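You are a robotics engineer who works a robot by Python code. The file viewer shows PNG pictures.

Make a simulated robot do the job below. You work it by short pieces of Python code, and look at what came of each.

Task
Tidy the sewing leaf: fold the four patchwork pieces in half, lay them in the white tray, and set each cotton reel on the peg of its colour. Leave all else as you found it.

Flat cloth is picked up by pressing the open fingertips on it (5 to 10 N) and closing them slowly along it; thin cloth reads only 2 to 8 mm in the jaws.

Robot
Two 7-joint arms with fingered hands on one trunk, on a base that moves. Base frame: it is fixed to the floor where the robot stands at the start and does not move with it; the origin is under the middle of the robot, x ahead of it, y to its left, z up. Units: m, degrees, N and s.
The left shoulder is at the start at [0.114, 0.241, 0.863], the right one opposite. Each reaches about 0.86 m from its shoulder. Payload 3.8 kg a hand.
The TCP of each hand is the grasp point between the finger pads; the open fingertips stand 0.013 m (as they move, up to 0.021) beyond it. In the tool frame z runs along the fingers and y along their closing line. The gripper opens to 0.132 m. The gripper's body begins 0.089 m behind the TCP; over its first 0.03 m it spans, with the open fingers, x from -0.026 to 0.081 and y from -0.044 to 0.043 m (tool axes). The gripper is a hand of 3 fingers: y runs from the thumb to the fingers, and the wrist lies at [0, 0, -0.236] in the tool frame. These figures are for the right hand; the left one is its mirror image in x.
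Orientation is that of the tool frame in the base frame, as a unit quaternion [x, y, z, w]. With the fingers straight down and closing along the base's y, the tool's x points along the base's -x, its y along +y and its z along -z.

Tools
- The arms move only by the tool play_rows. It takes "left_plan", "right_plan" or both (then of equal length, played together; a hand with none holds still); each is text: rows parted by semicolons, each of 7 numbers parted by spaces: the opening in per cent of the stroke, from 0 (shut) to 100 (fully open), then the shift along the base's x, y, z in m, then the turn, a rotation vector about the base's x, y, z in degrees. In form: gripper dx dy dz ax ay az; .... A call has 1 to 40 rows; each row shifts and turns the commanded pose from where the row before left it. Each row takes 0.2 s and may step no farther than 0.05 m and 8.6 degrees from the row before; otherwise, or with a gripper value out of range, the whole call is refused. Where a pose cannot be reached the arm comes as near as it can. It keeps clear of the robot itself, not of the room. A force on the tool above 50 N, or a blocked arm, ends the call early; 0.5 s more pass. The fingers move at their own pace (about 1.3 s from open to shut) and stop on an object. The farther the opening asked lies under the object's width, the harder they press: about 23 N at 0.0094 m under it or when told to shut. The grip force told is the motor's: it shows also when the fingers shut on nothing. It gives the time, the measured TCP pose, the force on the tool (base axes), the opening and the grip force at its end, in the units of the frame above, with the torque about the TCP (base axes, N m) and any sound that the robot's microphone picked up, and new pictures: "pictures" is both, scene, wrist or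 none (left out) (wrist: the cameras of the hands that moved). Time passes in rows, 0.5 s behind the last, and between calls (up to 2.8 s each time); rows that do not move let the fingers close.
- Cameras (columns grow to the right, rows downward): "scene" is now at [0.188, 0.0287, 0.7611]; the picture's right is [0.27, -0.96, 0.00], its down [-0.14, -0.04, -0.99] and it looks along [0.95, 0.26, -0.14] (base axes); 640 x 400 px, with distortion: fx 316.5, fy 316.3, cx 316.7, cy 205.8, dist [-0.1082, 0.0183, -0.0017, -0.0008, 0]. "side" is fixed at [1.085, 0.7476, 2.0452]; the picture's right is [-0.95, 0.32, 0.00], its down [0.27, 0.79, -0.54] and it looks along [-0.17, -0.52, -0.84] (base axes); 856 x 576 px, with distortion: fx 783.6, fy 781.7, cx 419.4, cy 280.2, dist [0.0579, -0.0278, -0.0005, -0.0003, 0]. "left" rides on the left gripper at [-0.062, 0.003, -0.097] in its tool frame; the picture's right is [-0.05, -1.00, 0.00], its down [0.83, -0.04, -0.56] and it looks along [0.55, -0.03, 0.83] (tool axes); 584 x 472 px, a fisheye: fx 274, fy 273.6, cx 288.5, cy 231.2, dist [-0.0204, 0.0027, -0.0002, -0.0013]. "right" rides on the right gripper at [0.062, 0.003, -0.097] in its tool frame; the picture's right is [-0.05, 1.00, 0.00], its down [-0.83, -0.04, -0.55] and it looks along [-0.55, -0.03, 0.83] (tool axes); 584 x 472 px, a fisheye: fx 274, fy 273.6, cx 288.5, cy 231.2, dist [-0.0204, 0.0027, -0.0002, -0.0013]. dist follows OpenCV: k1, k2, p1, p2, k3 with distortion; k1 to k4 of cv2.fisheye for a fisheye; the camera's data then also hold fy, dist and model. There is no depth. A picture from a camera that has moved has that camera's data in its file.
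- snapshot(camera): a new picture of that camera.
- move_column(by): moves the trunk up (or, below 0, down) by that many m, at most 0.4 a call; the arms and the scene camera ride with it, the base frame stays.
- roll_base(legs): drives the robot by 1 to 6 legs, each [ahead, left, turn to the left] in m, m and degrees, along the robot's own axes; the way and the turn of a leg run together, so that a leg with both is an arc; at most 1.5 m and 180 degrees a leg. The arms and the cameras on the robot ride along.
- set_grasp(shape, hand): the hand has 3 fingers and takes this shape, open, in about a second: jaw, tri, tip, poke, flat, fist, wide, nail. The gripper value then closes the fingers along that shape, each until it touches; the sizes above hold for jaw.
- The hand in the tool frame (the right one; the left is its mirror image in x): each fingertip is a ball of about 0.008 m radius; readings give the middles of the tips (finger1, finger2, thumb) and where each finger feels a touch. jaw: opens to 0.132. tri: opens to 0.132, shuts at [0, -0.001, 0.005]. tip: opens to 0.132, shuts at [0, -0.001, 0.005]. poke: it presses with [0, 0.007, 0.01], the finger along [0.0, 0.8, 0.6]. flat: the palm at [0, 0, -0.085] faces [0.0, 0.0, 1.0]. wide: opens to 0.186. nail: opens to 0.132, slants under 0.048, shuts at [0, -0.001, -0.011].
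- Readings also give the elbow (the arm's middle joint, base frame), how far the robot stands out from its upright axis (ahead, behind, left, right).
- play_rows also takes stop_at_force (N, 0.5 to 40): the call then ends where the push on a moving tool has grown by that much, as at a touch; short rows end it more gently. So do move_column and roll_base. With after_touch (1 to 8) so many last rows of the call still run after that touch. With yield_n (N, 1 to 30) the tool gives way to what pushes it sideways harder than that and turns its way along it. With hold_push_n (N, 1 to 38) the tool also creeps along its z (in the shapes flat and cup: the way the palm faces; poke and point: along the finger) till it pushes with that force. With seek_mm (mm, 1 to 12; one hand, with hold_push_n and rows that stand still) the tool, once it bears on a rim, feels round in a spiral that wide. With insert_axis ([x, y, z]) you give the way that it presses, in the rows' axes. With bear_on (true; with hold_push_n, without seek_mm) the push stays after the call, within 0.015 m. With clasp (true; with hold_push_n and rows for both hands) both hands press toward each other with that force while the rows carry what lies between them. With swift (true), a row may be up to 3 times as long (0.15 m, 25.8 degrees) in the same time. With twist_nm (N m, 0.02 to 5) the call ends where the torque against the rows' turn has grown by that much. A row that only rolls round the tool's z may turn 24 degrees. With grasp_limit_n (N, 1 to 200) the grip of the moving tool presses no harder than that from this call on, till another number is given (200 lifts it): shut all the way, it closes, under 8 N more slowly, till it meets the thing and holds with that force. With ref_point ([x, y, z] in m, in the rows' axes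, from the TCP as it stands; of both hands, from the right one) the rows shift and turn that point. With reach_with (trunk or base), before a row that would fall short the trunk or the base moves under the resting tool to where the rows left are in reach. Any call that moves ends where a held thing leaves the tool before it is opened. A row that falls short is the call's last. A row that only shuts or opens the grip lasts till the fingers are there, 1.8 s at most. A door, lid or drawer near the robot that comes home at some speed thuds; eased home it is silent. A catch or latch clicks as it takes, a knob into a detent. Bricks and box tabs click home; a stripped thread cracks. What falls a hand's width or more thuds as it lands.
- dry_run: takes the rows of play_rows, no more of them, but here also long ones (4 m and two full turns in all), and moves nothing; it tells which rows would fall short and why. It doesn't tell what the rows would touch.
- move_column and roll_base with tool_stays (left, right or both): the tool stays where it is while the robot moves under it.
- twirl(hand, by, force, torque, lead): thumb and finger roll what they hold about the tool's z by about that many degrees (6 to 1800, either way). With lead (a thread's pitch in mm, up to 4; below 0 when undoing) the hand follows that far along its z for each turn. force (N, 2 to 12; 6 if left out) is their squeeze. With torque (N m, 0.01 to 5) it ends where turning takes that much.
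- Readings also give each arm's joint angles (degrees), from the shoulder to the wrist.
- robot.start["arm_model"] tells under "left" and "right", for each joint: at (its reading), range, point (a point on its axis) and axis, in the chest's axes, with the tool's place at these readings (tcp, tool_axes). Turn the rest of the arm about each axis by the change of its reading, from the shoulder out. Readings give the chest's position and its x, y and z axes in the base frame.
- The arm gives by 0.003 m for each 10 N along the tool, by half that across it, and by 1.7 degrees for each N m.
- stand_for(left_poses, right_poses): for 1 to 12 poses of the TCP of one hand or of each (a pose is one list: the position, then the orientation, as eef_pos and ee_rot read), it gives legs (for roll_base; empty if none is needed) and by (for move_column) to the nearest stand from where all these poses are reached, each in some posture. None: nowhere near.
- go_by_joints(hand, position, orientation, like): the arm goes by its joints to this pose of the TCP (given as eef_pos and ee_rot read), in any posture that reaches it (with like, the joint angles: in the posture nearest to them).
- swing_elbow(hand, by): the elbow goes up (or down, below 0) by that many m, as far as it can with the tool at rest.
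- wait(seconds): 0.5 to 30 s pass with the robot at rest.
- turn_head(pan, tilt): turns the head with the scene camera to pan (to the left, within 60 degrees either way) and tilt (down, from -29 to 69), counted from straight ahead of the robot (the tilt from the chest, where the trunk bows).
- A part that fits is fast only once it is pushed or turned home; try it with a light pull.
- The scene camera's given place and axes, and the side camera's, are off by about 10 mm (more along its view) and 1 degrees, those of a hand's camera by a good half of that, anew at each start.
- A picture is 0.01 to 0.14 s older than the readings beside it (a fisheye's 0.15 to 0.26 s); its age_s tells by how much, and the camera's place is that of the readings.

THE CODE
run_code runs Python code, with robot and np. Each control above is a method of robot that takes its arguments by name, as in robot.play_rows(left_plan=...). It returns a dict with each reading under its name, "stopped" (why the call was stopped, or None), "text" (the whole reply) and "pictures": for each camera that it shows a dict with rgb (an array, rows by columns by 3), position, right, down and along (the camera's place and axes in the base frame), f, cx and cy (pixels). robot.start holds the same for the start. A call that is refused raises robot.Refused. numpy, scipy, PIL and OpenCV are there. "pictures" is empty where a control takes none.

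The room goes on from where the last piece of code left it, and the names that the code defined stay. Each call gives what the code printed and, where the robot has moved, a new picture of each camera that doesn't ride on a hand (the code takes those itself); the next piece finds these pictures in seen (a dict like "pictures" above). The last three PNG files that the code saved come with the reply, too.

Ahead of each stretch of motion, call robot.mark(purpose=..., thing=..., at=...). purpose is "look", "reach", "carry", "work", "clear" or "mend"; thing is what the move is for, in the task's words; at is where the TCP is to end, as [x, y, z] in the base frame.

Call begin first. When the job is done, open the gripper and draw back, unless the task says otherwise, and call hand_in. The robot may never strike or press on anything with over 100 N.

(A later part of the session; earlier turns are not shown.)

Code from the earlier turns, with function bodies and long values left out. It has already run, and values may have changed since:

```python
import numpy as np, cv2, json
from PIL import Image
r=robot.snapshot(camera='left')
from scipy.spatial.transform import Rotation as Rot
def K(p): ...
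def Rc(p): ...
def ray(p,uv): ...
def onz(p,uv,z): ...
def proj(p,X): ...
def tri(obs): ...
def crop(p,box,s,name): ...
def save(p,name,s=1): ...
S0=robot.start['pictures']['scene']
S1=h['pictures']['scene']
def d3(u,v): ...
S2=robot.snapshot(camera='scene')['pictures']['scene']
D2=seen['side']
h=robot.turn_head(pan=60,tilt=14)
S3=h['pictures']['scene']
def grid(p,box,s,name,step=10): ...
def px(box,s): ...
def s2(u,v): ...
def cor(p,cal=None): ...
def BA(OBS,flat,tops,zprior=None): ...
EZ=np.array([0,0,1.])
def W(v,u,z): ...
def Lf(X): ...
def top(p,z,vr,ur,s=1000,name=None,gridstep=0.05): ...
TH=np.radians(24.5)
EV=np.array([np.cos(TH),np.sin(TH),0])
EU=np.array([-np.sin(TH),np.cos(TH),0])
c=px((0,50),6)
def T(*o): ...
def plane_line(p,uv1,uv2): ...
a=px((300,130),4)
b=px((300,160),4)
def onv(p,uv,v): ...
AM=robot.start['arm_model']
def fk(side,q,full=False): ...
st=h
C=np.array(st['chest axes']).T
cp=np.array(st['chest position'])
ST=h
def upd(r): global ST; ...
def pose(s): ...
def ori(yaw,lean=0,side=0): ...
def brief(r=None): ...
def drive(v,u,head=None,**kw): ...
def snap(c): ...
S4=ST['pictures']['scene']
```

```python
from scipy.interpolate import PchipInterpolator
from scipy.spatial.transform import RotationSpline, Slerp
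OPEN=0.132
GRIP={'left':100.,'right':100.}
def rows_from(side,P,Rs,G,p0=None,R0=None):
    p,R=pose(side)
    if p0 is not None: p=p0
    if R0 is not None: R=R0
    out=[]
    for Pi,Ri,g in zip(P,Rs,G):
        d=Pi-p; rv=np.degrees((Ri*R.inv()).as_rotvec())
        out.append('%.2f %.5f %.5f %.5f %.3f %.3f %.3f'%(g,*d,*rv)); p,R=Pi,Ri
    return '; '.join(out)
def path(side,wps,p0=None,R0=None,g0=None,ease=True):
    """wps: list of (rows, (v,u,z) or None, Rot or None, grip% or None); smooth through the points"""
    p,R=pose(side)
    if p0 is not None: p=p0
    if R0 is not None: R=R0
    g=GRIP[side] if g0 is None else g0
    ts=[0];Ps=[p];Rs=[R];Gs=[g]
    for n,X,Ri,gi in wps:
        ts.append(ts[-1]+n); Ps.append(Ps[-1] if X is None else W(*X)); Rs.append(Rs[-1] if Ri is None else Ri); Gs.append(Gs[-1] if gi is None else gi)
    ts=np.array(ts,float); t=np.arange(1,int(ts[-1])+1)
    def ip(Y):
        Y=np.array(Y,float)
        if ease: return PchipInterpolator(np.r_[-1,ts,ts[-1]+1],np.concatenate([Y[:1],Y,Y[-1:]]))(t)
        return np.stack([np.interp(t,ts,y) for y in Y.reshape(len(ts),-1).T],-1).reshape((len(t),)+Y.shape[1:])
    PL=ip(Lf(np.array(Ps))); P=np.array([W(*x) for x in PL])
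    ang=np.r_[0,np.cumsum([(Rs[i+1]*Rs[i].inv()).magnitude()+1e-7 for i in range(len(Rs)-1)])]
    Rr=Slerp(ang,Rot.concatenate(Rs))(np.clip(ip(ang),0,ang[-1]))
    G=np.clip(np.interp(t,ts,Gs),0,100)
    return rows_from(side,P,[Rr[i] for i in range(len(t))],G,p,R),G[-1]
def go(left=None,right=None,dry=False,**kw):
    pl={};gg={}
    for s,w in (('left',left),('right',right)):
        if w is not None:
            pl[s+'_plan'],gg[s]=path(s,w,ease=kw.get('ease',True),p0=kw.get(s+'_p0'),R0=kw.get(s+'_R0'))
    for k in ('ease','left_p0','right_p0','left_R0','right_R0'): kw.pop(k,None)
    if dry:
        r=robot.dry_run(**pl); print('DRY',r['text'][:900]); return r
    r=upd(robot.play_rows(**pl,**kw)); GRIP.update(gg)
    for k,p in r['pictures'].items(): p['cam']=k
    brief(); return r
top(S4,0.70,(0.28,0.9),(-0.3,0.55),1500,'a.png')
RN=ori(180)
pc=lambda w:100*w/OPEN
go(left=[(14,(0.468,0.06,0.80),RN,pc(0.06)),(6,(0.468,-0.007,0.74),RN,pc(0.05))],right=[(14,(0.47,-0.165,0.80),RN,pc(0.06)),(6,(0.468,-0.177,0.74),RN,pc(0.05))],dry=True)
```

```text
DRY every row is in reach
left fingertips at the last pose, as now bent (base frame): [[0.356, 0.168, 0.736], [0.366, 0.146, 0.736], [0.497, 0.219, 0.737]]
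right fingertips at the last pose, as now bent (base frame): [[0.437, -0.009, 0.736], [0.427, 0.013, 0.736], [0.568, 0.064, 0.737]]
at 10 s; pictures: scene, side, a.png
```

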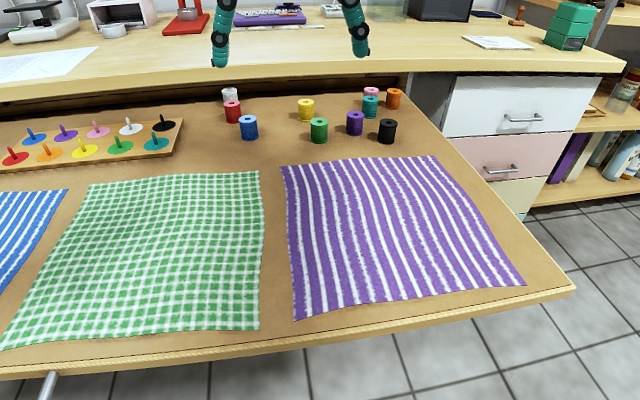

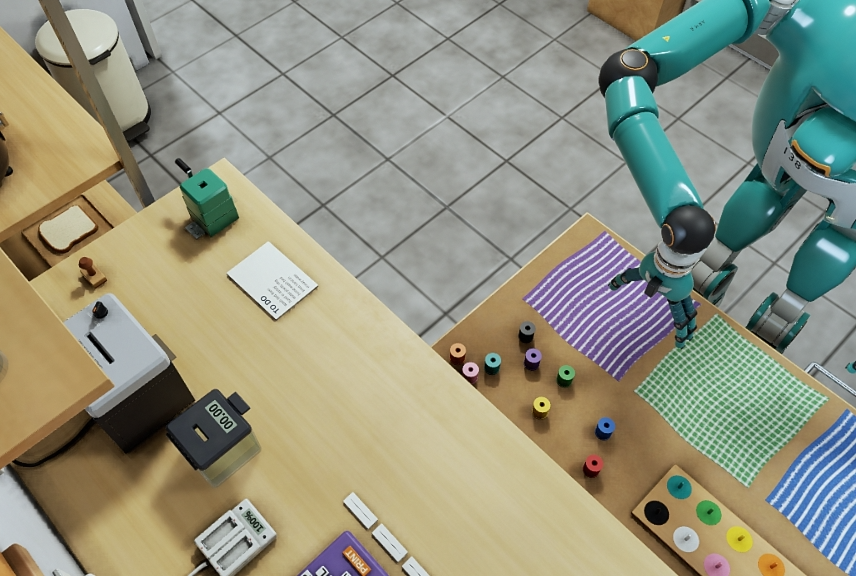

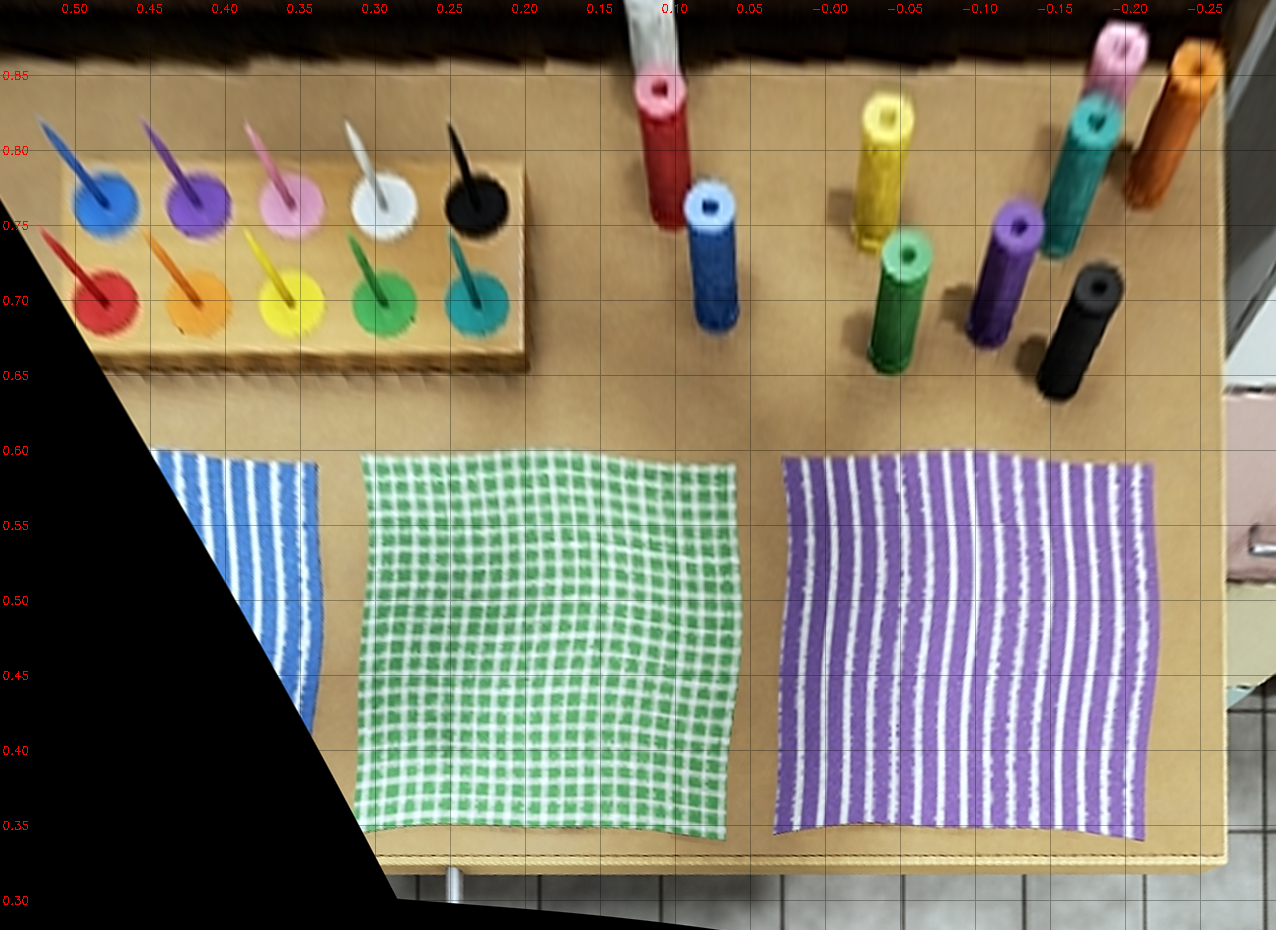

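```python
robot.mark(purpose='reach',thing='purple patchwork piece',at=W(0.47,-0.18,0.72).tolist())
r=go(left=[(13,(0.468,0.05,0.80),RN,pc(0.06)),(6,(0.472,-0.010,0.735),RN,pc(0.05))],right=[(13,(0.47,-0.165,0.80),RN,pc(0.06)),(6,(0.468,-0.180,0.735),RN,pc(0.05))],pictures='wrist')
print(r['left_fingertips'],r['right_fingertips'])
def both(r,name='w.png'):
    Image.fromarray(np.hstack([r['pictures'][k]['rgb'] for k in ('left','right') if k in r['pictures']])).save(name)
both(r)
```

```text
Traceback (most recent call last):
  File "code14", line 2, in <module>
    r=go(left=[(13,(0.468,0.05,0.80),RN,pc(0.06)),(6,(0.472,-0.010,0.735),RN,pc(0.05))],right=[(13,(0.47,-0.165,0.80),RN,pc(0.06)),(6,(0.468,-0.180,0.735),RN,pc(0.05))],pictures='wrist')
  File "code13", line 41, in go
    r=upd(robot.play_rows(**pl,**kw)); GRIP.update(gg)
          ~~~~~~~~~~~~~~~^^^^^^^^^^^
Refused: row 5 steps farther than a row can; nothing moved
at 10 s; pictures: scene, side
```

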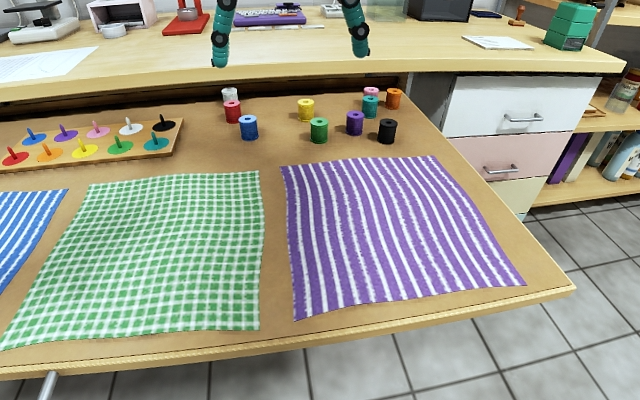

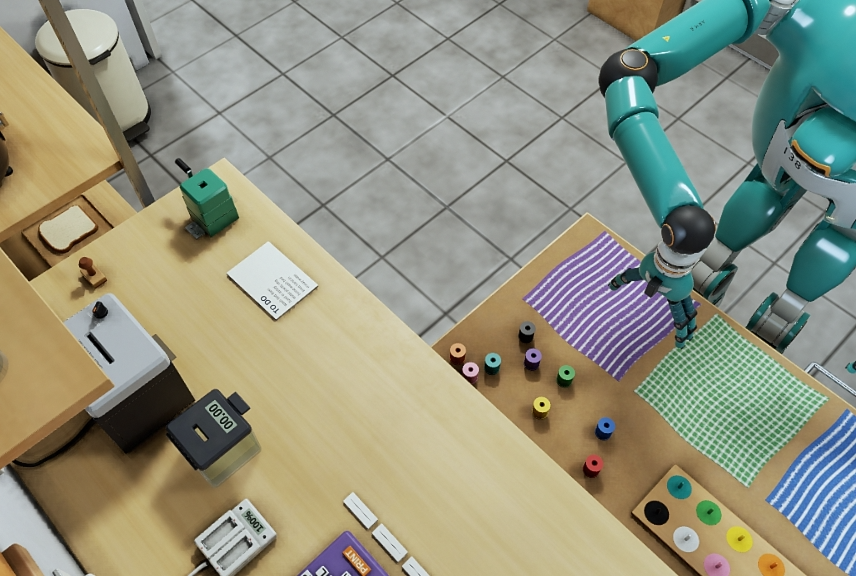

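```python
r=go(left=[(16,(0.468,0.04,0.79),RN,pc(0.06)),(6,(0.472,-0.010,0.735),RN,pc(0.05))],right=[(16,(0.47,-0.165,0.79),RN,pc(0.06)),(6,(0.468,-0.180,0.735),RN,pc(0.05))],pictures='wrist')
print(r['left_fingertips'],r['right_fingertips'])
def both(r,name='w.png'):
    Image.fromarray(np.hstack([r['pictures'][k]['rgb'] for k in ('left','right') if k in r['pictures']])).save(name)
both(r)
```

```text
t 14.9 stopped None base [0.0011 0.0476] 24.5 chest z 1.1386
  left [ 0.4716 -0.0098  0.7371] z [ 0.003  0.002 -1.   ] y [-1.     0.002 -0.003] F [ 0.2 -0.6 -0.4] open 0.0501 gf 0.0 q [78.8, 13.9, -61.9, 72.0, -121.8, 90.4, 68.6]
  right [ 0.4667 -0.1798  0.7355] z [-0.001  0.002 -1.   ] y [-1.     0.     0.001] F [ 0.5  0.2 -0.6] open 0.05 gf 0.1 q [79.7, 62.0, -81.3, 100.3, -102.6, 68.4, 58.6]
  > left joints allow a turn about the tool's z of: [240.0, -120.0]
  > right joints allow a turn about the tool's z of: [110.0, -230.0]
[[-0.0118, 0.0338, 0.006], [0.0118, 0.0329, 0.0043], [-0.0007, -0.0347, 0.0043]] [[0.0119, 0.0334, 0.005], [-0.0119, 0.0322, 0.0058], [-0.0003, -0.0333, 0.0042]]
at 15 s; pictures: scene, side, w.png
```

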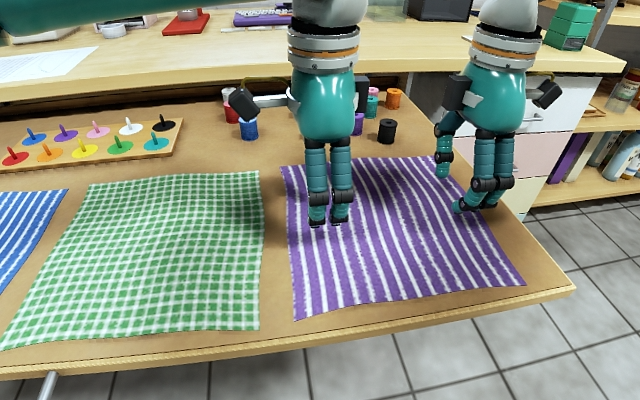

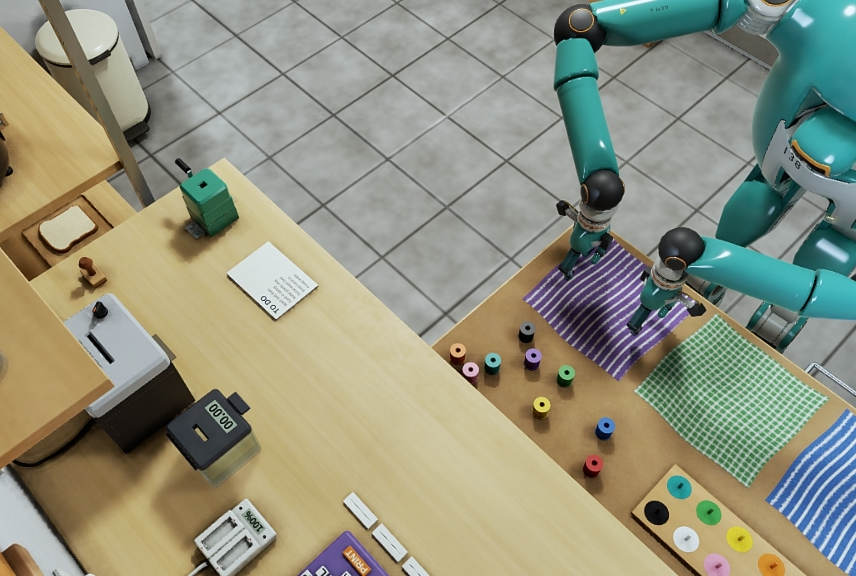

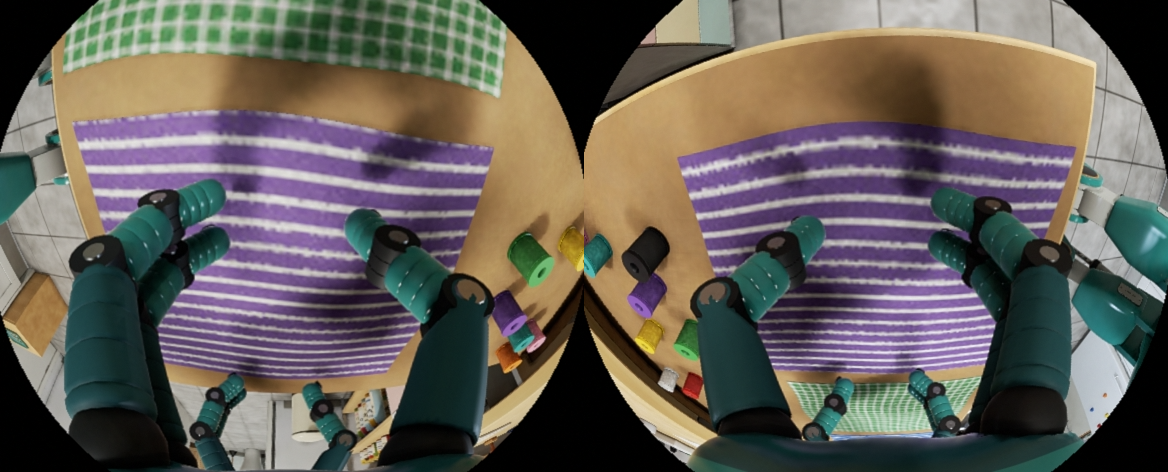

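```python
L1=r['pictures']['left']; R1=r['pictures']['right']
Image.fromarray(np.hstack([top(L1,0.70,(0.30,0.7),(-0.28,0.12),1500),top(R1,0.70,(0.30,0.7),(-0.28,0.12),1500)])).save('a.png')
r=go(left=[(4,(0.472,-0.010,0.718),RN,None),(7,None,None,None)],right=[(4,(0.468,-0.180,0.718),RN,None),(7,None,None,None)],dry=True)
```

```text
DRY every row is in reach
left fingertips at the last pose, as now bent (base frame): [[0.399, 0.184, 0.712], [0.409, 0.162, 0.712], [0.465, 0.201, 0.713]]
right fingertips at the last pose, as now bent (base frame): [[0.477, 0.006, 0.713], [0.467, 0.028, 0.713], [0.533, 0.045, 0.715]]
at 15 s; pictures: scene, side, a.png
```

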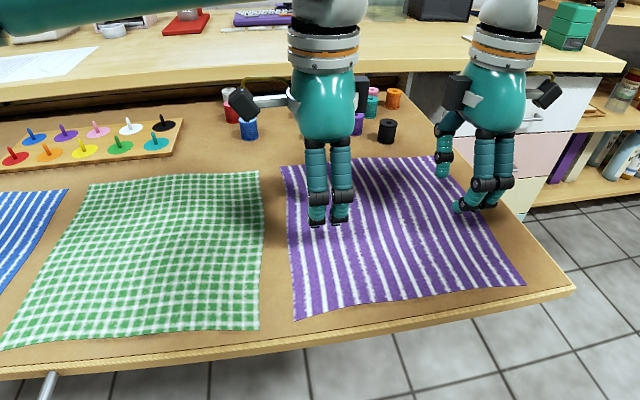

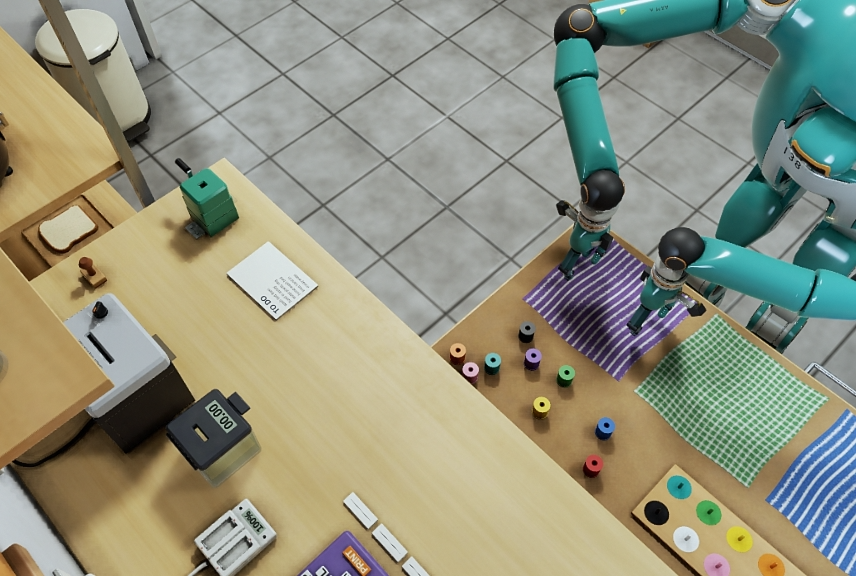

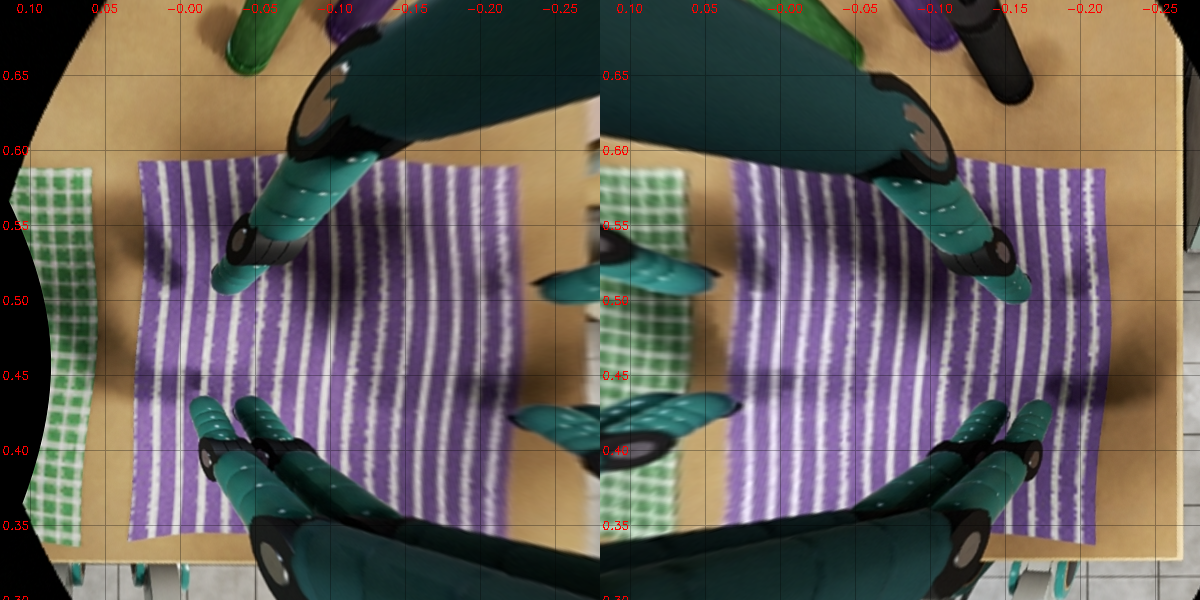

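```python
r=go(left=[(4,(0.469,-0.010,0.718),RN,None)],right=[(4,(0.465,-0.180,0.718),RN,None)])
r=go(left=[(7,None,None,None)],right=[(7,None,None,None)],hold_push_n=7,pictures='wrist')
print(r['text']); both(r)
```

```text
t 16.2 stopped None base [0.0011 0.0476] 24.5 chest z 1.1386
  left [ 0.4687 -0.0116  0.717 ] z [ 0.003  0.002 -1.   ] y [-1.     0.002 -0.003] F [-0.2 -0.2  0.3] open 0.0501 gf 0.0 q [77.5, 13.1, -63.1, 70.2, -122.9, 88.1, 68.0]
  right [ 0.4674 -0.1805  0.7189] z [-0.001  0.002 -1.   ] y [-1.     0.002  0.001] F [-0.6 -0.4  0.2] open 0.05 gf 0.1 q [78.2, 60.6, -81.8, 98.5, -104.0, 67.0, 58.3]
  > left joints allow a turn about the tool's z of: [240.0, -120.0]
  > right joints allow a turn about the tool's z of: [120.0, -230.0]
t 17.9 stopped None base [0.0011 0.0476] 24.5 chest z 1.1381
  left [ 0.4698 -0.01    0.7108] z [-0.004  0.002 -1.   ] y [-1.     0.003  0.004] F [-1.3  0.6  5.2] open 0.0506 gf 0.0 q [77.4, 12.7, -63.3, 69.1, -122.8, 87.7, 67.4]
  right [ 0.4672 -0.1801  0.7108] z [-0.004  0.002 -1.   ] y [-1.     0.     0.004] F [-0.2 -1.3  6.5] open 0.0499 gf 0.0 q [77.8, 59.9, -81.9, 97.3, -104.0, 66.7, 57.8]
  > left joints allow a turn about the tool's z of: [240.0, -120.0]
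  > right joints allow a turn about the tool's z of: [120.0, -230.0]
time_s: 17.9
left_eef_pos: [0.4317, 0.1857, 0.7108]
left_ee_rot: [0.84, -0.542, -0.002, 0.001]
left_contact_force: [-1.4, 0.0, 5.2]
left_mean force: [-0.72, 0.72, 5.4]
left_moment: [-0.04, 0.14, -0.02]
left_opening: 0.0506
left_gripper_force: 0.0
left_shape: jaw
left_fingertips: [[-0.0118, 0.0338, 0.006], [0.0118, 0.0329, 0.0043], [-0.0007, -0.0347, 0.0043]]
left_joint angles: [77.4, 12.7, -63.3, 69.1, -122.8, 87.7, 67.4]
left_elbow: [0.1991, 0.3711, 0.9784]
right_eef_pos: [0.4998, 0.0298, 0.7108]
right_ee_rot: [0.841, -0.541, -0.002, 0.001]
right_contact_force: [0.4, -1.3, 6.5]
right_mean force: [0.08, -0.54, 4.74]
right_moment: [-0.1, 0.22, 0.06]
right_opening: 0.0499
right_gripper_force: 0.0
right_shape: jaw
right_fingertips: [[0.0119, 0.0334, 0.005], [-0.0119, 0.0322, 0.0058], [-0.0003, -0.0333, 0.0042]]
right_joint angles: [77.8, 59.9, -81.9, 97.3, -104.0, 66.7, 57.8]
right_elbow: [0.4369, -0.2338, 1.0732]
left joints allow a turn about the tool's z of: [240.0, -120.0]
right joints allow a turn about the tool's z of: [120.0, -230.0]
trunk travel left (down, up): [-0.435, 0.046]
robot x, y, heading: [-0.0187, 0.0438, 24.5]
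stands out: [0.543, 0.28, 0.307, 0.515]
chest position: [-0.0065, 0.049, 1.1381]
chest axes: [[0.8641, 0.3953, -0.3117], [-0.4161, 0.9093, -0.0002], [0.2833, 0.1298, 0.9502]]
head pan, tilt: [-9.9, 41.9]
at 18 s; pictures: scene, side, w.png
```

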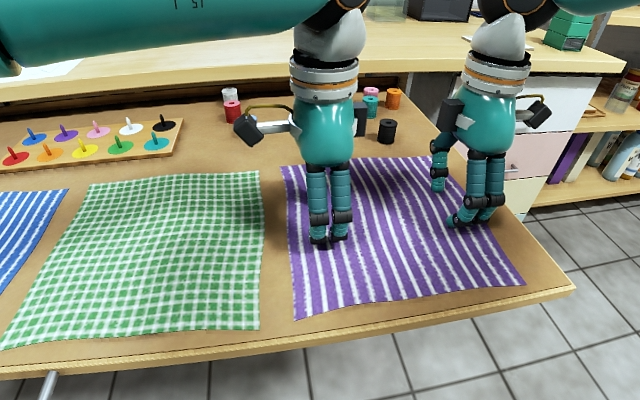

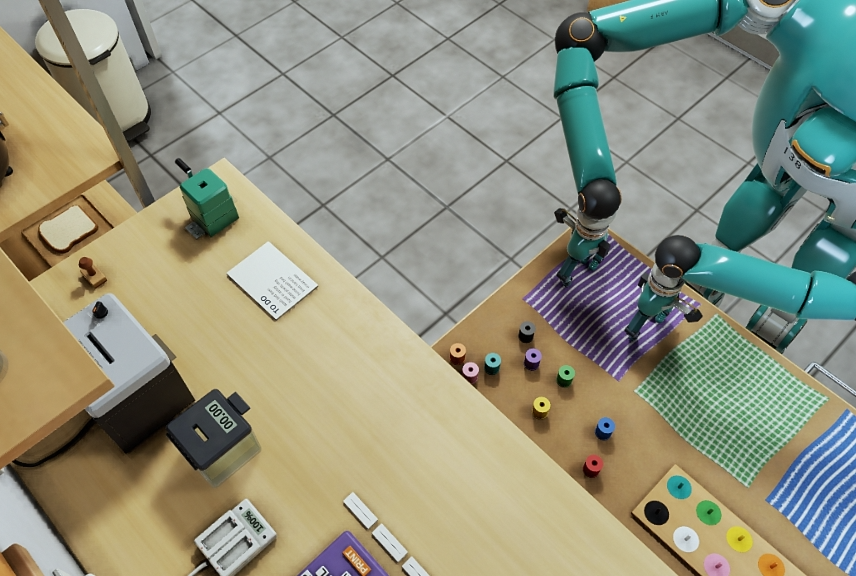

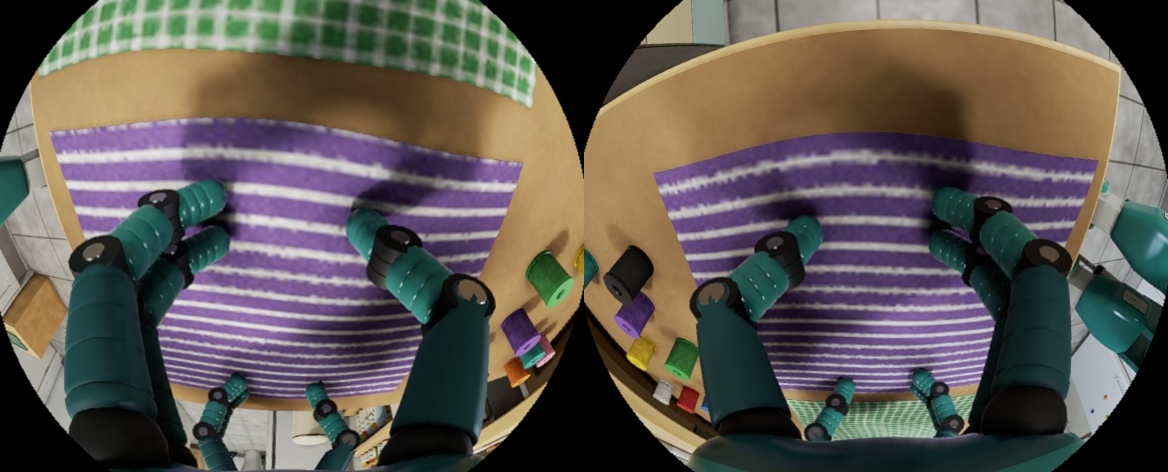

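```python
CMD={'left':None,'right':None}
_pose=pose
def mpose(s): return np.array(ST[s+'_eef_pos'],float),Rot.from_quat(ST[s+'_ee_rot'])
def pose(s): return CMD[s] if CMD[s] is not None else mpose(s)
def go(left=None,right=None,dry=False,ease=True,quiet=False,**kw):
    pl={};gg={};end={}
    for s,w in (('left',left),('right',right)):
        if w is not None:
            pl[s+'_plan'],gg[s]=path(s,w,ease=ease)
            p,R=pose(s)
            for n,X,Ri,g in w:
                if X is not None: p=W(*X)
                if Ri is not None: R=Ri
            end[s]=(p,R)
    if dry:
        r=robot.dry_run(**pl); print('DRY',r['text'].split('\nleft fingertips')[0].split('\nright fingertips')[0][:900]); return r
    r=upd(robot.play_rows(**pl,**kw)); GRIP.update(gg)
    for s in end:
        ok=r['stopped'] is None and 'hold_push_n' not in kw and 'yield_n' not in kw and 'short' not in r['text'] and np.linalg.norm(mpose(s)[0]-end[s][0])<0.006
        CMD[s]=end[s] if ok else None
    for k,p in r['pictures'].items(): p['cam']=k
    if not quiet: brief()
    return r
def brief(r=None):
    r=r or ST
    print('t',r['time_s'],'stopped',r['stopped'],'base',np.round(Lf(np.r_[r['robot x, y, heading'][:2],0])[:2],4),r['robot x, y, heading'][2],'chest z',r['chest position'][2])
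    for s in ('left','right'):
        R=Rot.from_quat(r[s+'_ee_rot']).as_matrix()
        print(' ',s,Lf(r[s+'_eef_pos']),'z',Lf(R[:,2]).round(3),'y',Lf(R[:,1]).round(3),'F',Lf(r.get(s+'_mean force',r[s+'_contact_force'])).round(1),'open',r[s+'_opening'],'gf',r[s+'_gripper_force'],'q',r[s+'_joint angles'])
    known=('time_s','left_','right_','trunk travel','robot x','stands out','chest ','head pan','left joints allow','right joints allow')
    for l in r['text'].split('\n'):
        if not l.startswith(known) or 'touch' in l: print('  >',l)
robot.mark(purpose='work',thing='purple patchwork piece',at=W(0.468,-0.18,0.711).tolist())
w=[(11,None,None,0),(2,None,None,0)]
r=go(left=w,right=w,hold_push_n=7,pictures='wrist'); both(r)
print(r['left_fingertips'],r['right_fingertips'])
```

```text
t 19.5 stopped stopped in row 3 (right hand): the held thing left the tool; the commanded pose is now the measured one base [0.0011 0.0476] 24.5 chest z 1.1381
  left [ 0.4691 -0.0111  0.7119] z [-0.001 -0.003 -1.   ] y [-1.     0.002  0.001] F [-1.2  0.2  5.3] open 0.0324 gf 5.8 q [77.3, 12.8, -63.3, 69.3, -122.8, 87.4, 67.5]
  right [ 0.4653 -0.1803  0.7119] z [-0.009 -0.001 -1.   ] y [-1.     0.005  0.009] F [-3.  -0.7  6.1] open 0.0371 gf 0.1 q [77.8, 59.9, -81.9, 97.4, -103.9, 67.0, 57.9]
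  > stopped in row 3 (right hand): the held thing left the tool; the commanded pose is now the measured one
[[-0.0121, 0.0224, 0.0041], [0.0118, 0.0236, 0.0042], [-0.0004, -0.021, 0.0032]] [[0.0113, 0.0282, 0.0044], [-0.0118, 0.0264, 0.005], [0.0006, -0.0268, 0.0041]]
at 20 s; pictures: scene, side, w.png
```

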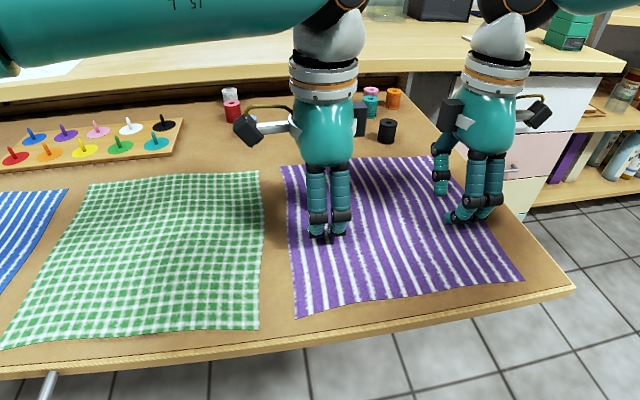

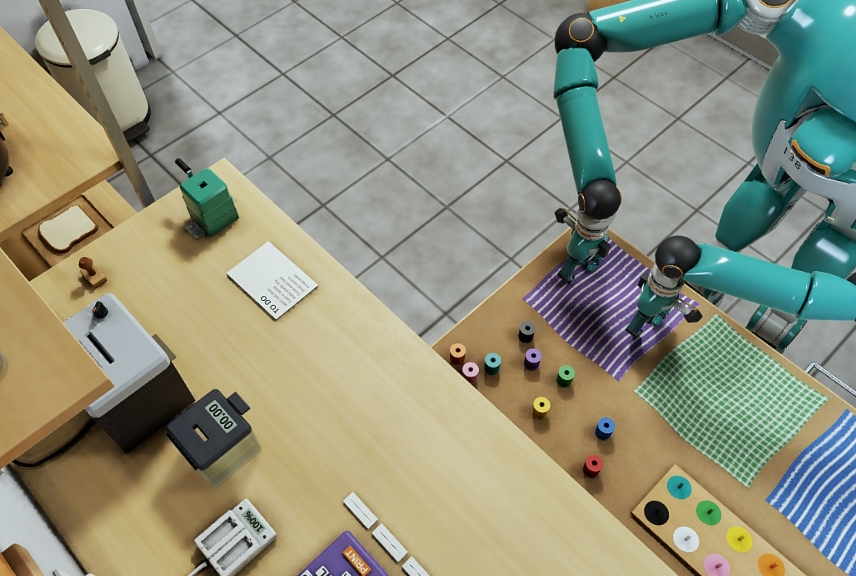

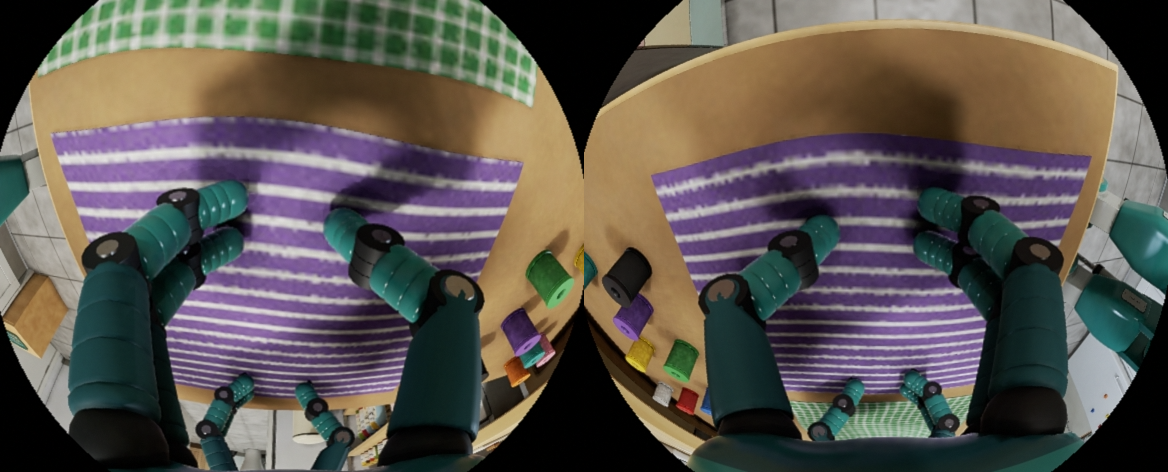

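```python
GRIP.update(left=24,right=26)
w=[(5,None,None,0),(3,None,None,0)]
r=go(left=w,right=w,hold_push_n=7,pictures='wrist'); both(r)
print(r['left_fingertips'],r['right_fingertips'])
```

```text
t 20.6 stopped stopped in row 1 (right hand): the held thing left the tool; the commanded pose is now the measured one base [0.0011 0.0476] 24.5 chest z 1.1382
  left [ 0.4693 -0.0111  0.712 ] z [ 0.001 -0.002 -1.   ] y [-1.     0.002 -0.001] F [ 0.1 -0.3 -0.9] open 0.0176 gf 9.7 q [77.3, 12.8, -63.4, 69.2, -122.8, 87.4, 67.5]
  right [ 0.4674 -0.1795  0.7106] z [-0.003  0.001 -1.   ] y [-1.     0.     0.003] F [ 1.  -0.7  5.2] open 0.0238 gf 0.1 q [77.7, 59.9, -81.9, 97.4, -104.3, 66.7, 58.0]
  > stopped in row 1 (right hand): the held thing left the tool; the commanded pose is now the measured one
[[-0.012, 0.0106, 0.0032], [0.0123, 0.0132, 0.0028], [0.0006, -0.0105, 0.0008]] [[0.0121, 0.0176, 0.0053], [-0.0119, 0.0191, 0.0051], [0.0006, -0.0189, 0.0034]]
at 21 s; pictures: scene, side, w.png
```

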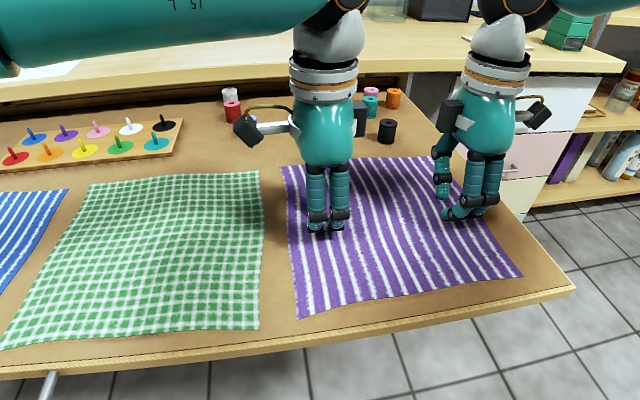

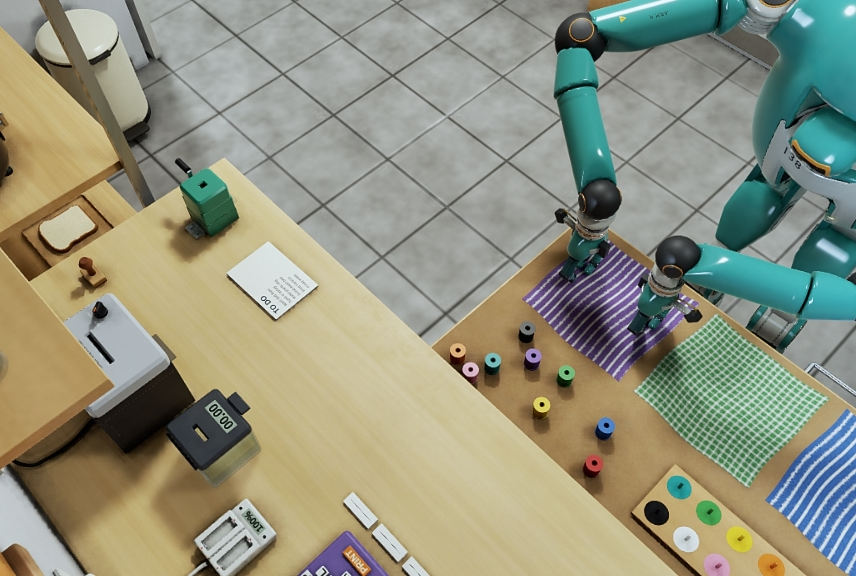

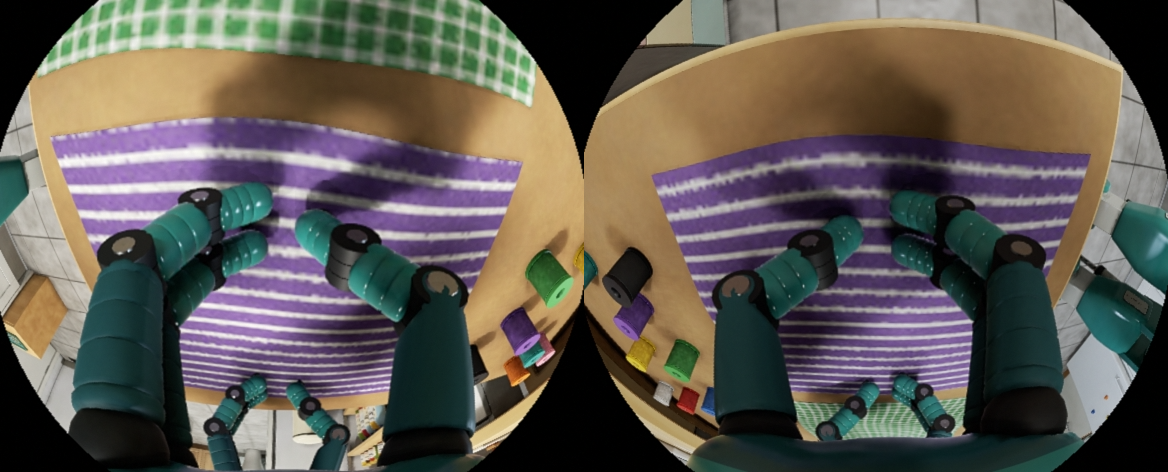

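```python
L2=snap('left'); R2=snap('right'); S5=snap('scene'); D5=snap('side')
Image.fromarray(np.hstack([top(S5,0.70,(0.30,0.65),(-0.28,0.08),1800),top(D5,0.70,(0.30,0.65),(-0.28,0.08),1800)])).save('a.png')
crop(L2,(120,110,440,350),3,'b.png'); crop(R2,(140,110,460,350),3,'c.png')
print(ST['text'])
```

```text
time_s: 20.6
left_eef_pos: [0.4317, 0.1845, 0.712]
left_ee_rot: [0.841, -0.542, 0.001, 0.0]
left_contact_force: [0.2, -0.2, -0.9]
left_moment: [0.0, 0.01, 0.01]
left_opening: 0.0176
left_gripper_force: 9.7
left_shape: jaw
left_fingertips: [[-0.012, 0.0106, 0.0032], [0.0123, 0.0132, 0.0028], [0.0006, -0.0105, 0.0008]]
left_joint angles: [77.3, 12.8, -63.4, 69.2, -122.8, 87.4, 67.5]
left_elbow: [0.1979, 0.3693, 0.9801]
right_eef_pos: [0.4997, 0.0305, 0.7106]
right_ee_rot: [0.841, -0.541, -0.001, 0.001]
right_contact_force: [1.2, -0.2, 5.2]
right_moment: [0.02, -0.04, 0.0]
right_opening: 0.0238
right_gripper_force: 0.1
right_shape: jaw
right_fingertips: [[0.0121, 0.0176, 0.0053], [-0.0119, 0.0191, 0.0051], [0.0006, -0.0189, 0.0034]]
right_joint angles: [77.7, 59.9, -81.9, 97.4, -104.3, 66.7, 58.0]
right_elbow: [0.4385, -0.2343, 1.0726]
left joints allow a turn about the tool's z of: [240.0, -120.0]
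right joints allow a turn about the tool's z of: [120.0, -230.0]
trunk travel left (down, up): [-0.435, 0.046]
robot x, y, heading: [-0.0187, 0.0438, 24.5]
stands out: [0.533, 0.28, 0.306, 0.515]
chest position: [-0.0063, 0.0491, 1.1382]
chest axes: [[0.8641, 0.3953, -0.3116], [-0.416, 0.9094, -0.0002], [0.2833, 0.1298, 0.9502]]
head pan, tilt: [-9.9, 41.9]
stopped in row 1 (right hand): the held thing left the tool; the commanded pose is now the measured one
at 21 s; pictures: a.png, b.png, c.png
```

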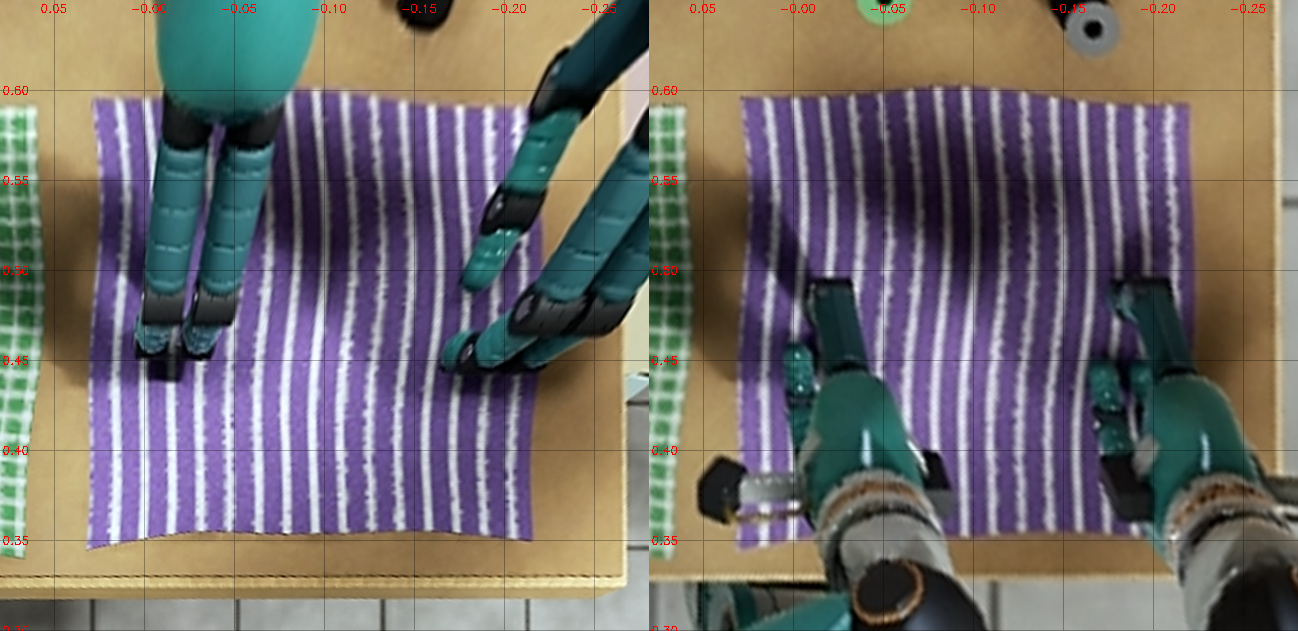

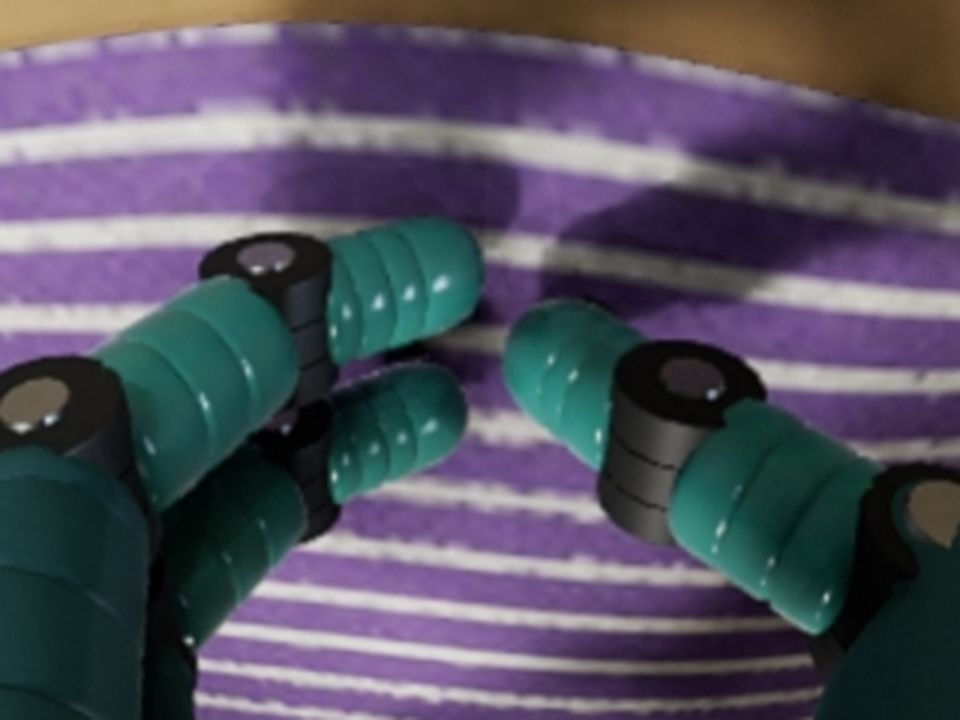

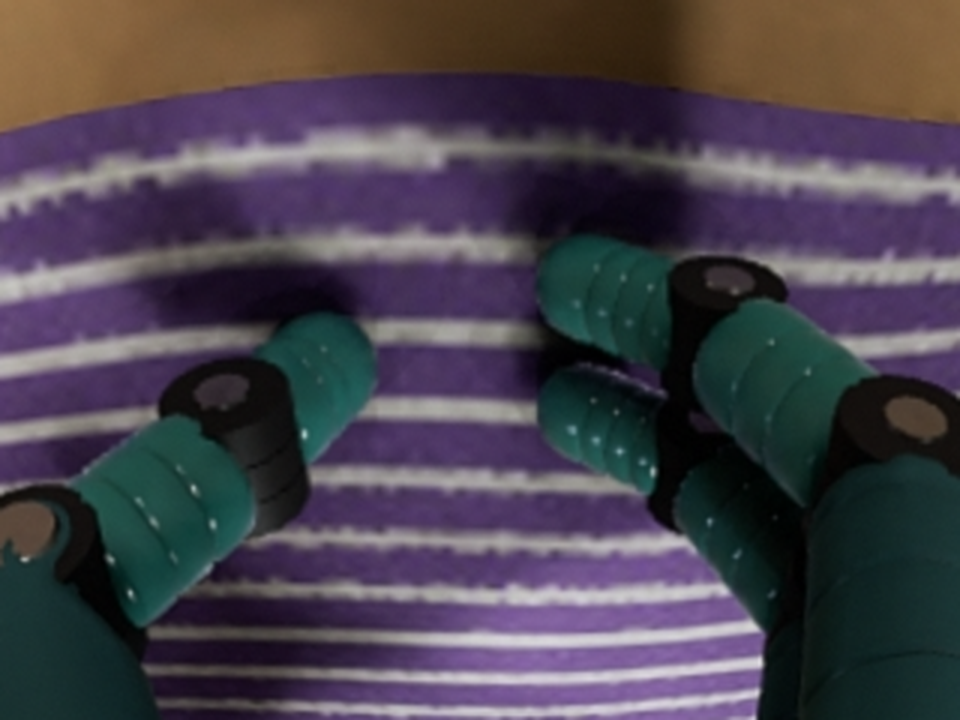

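```python
def persp(p,target,fov,size,name=None,up=EZ):
    q=cor(p); f=size/2/np.tan(np.radians(fov/2)); al=np.array(target)-q['position']; al/=np.linalg.norm(al)
    ri=np.cross(al,up); ri/=np.linalg.norm(ri); dn=np.cross(al,ri)
    X,Y=np.meshgrid((np.arange(size)-size/2)/f,(np.arange(size)-size/2)/f)
    P=q['position']+al+X[...,None]*ri+Y[...,None]*dn
    uv=proj(q,P.reshape(-1,3)).reshape(size,size,2).astype(np.float32)
    im=cv2.remap(p['rgb'],uv[...,0],uv[...,1],cv2.INTER_CUBIC)
    if name: Image.fromarray(im).save(name)
    return im
Image.fromarray(np.hstack([persp(L2,W(0.467,-0.18,0.73),30,650),persp(R2,W(0.467,-0.01,0.73),30,650)])).save('a.png')
crop(S5,(400,120,540,250),6,'b.png')
crop(S2,(190,150,300,300),6,'c.png')
```

```text
at 21 s; pictures: a.png, b.png, c.png
```

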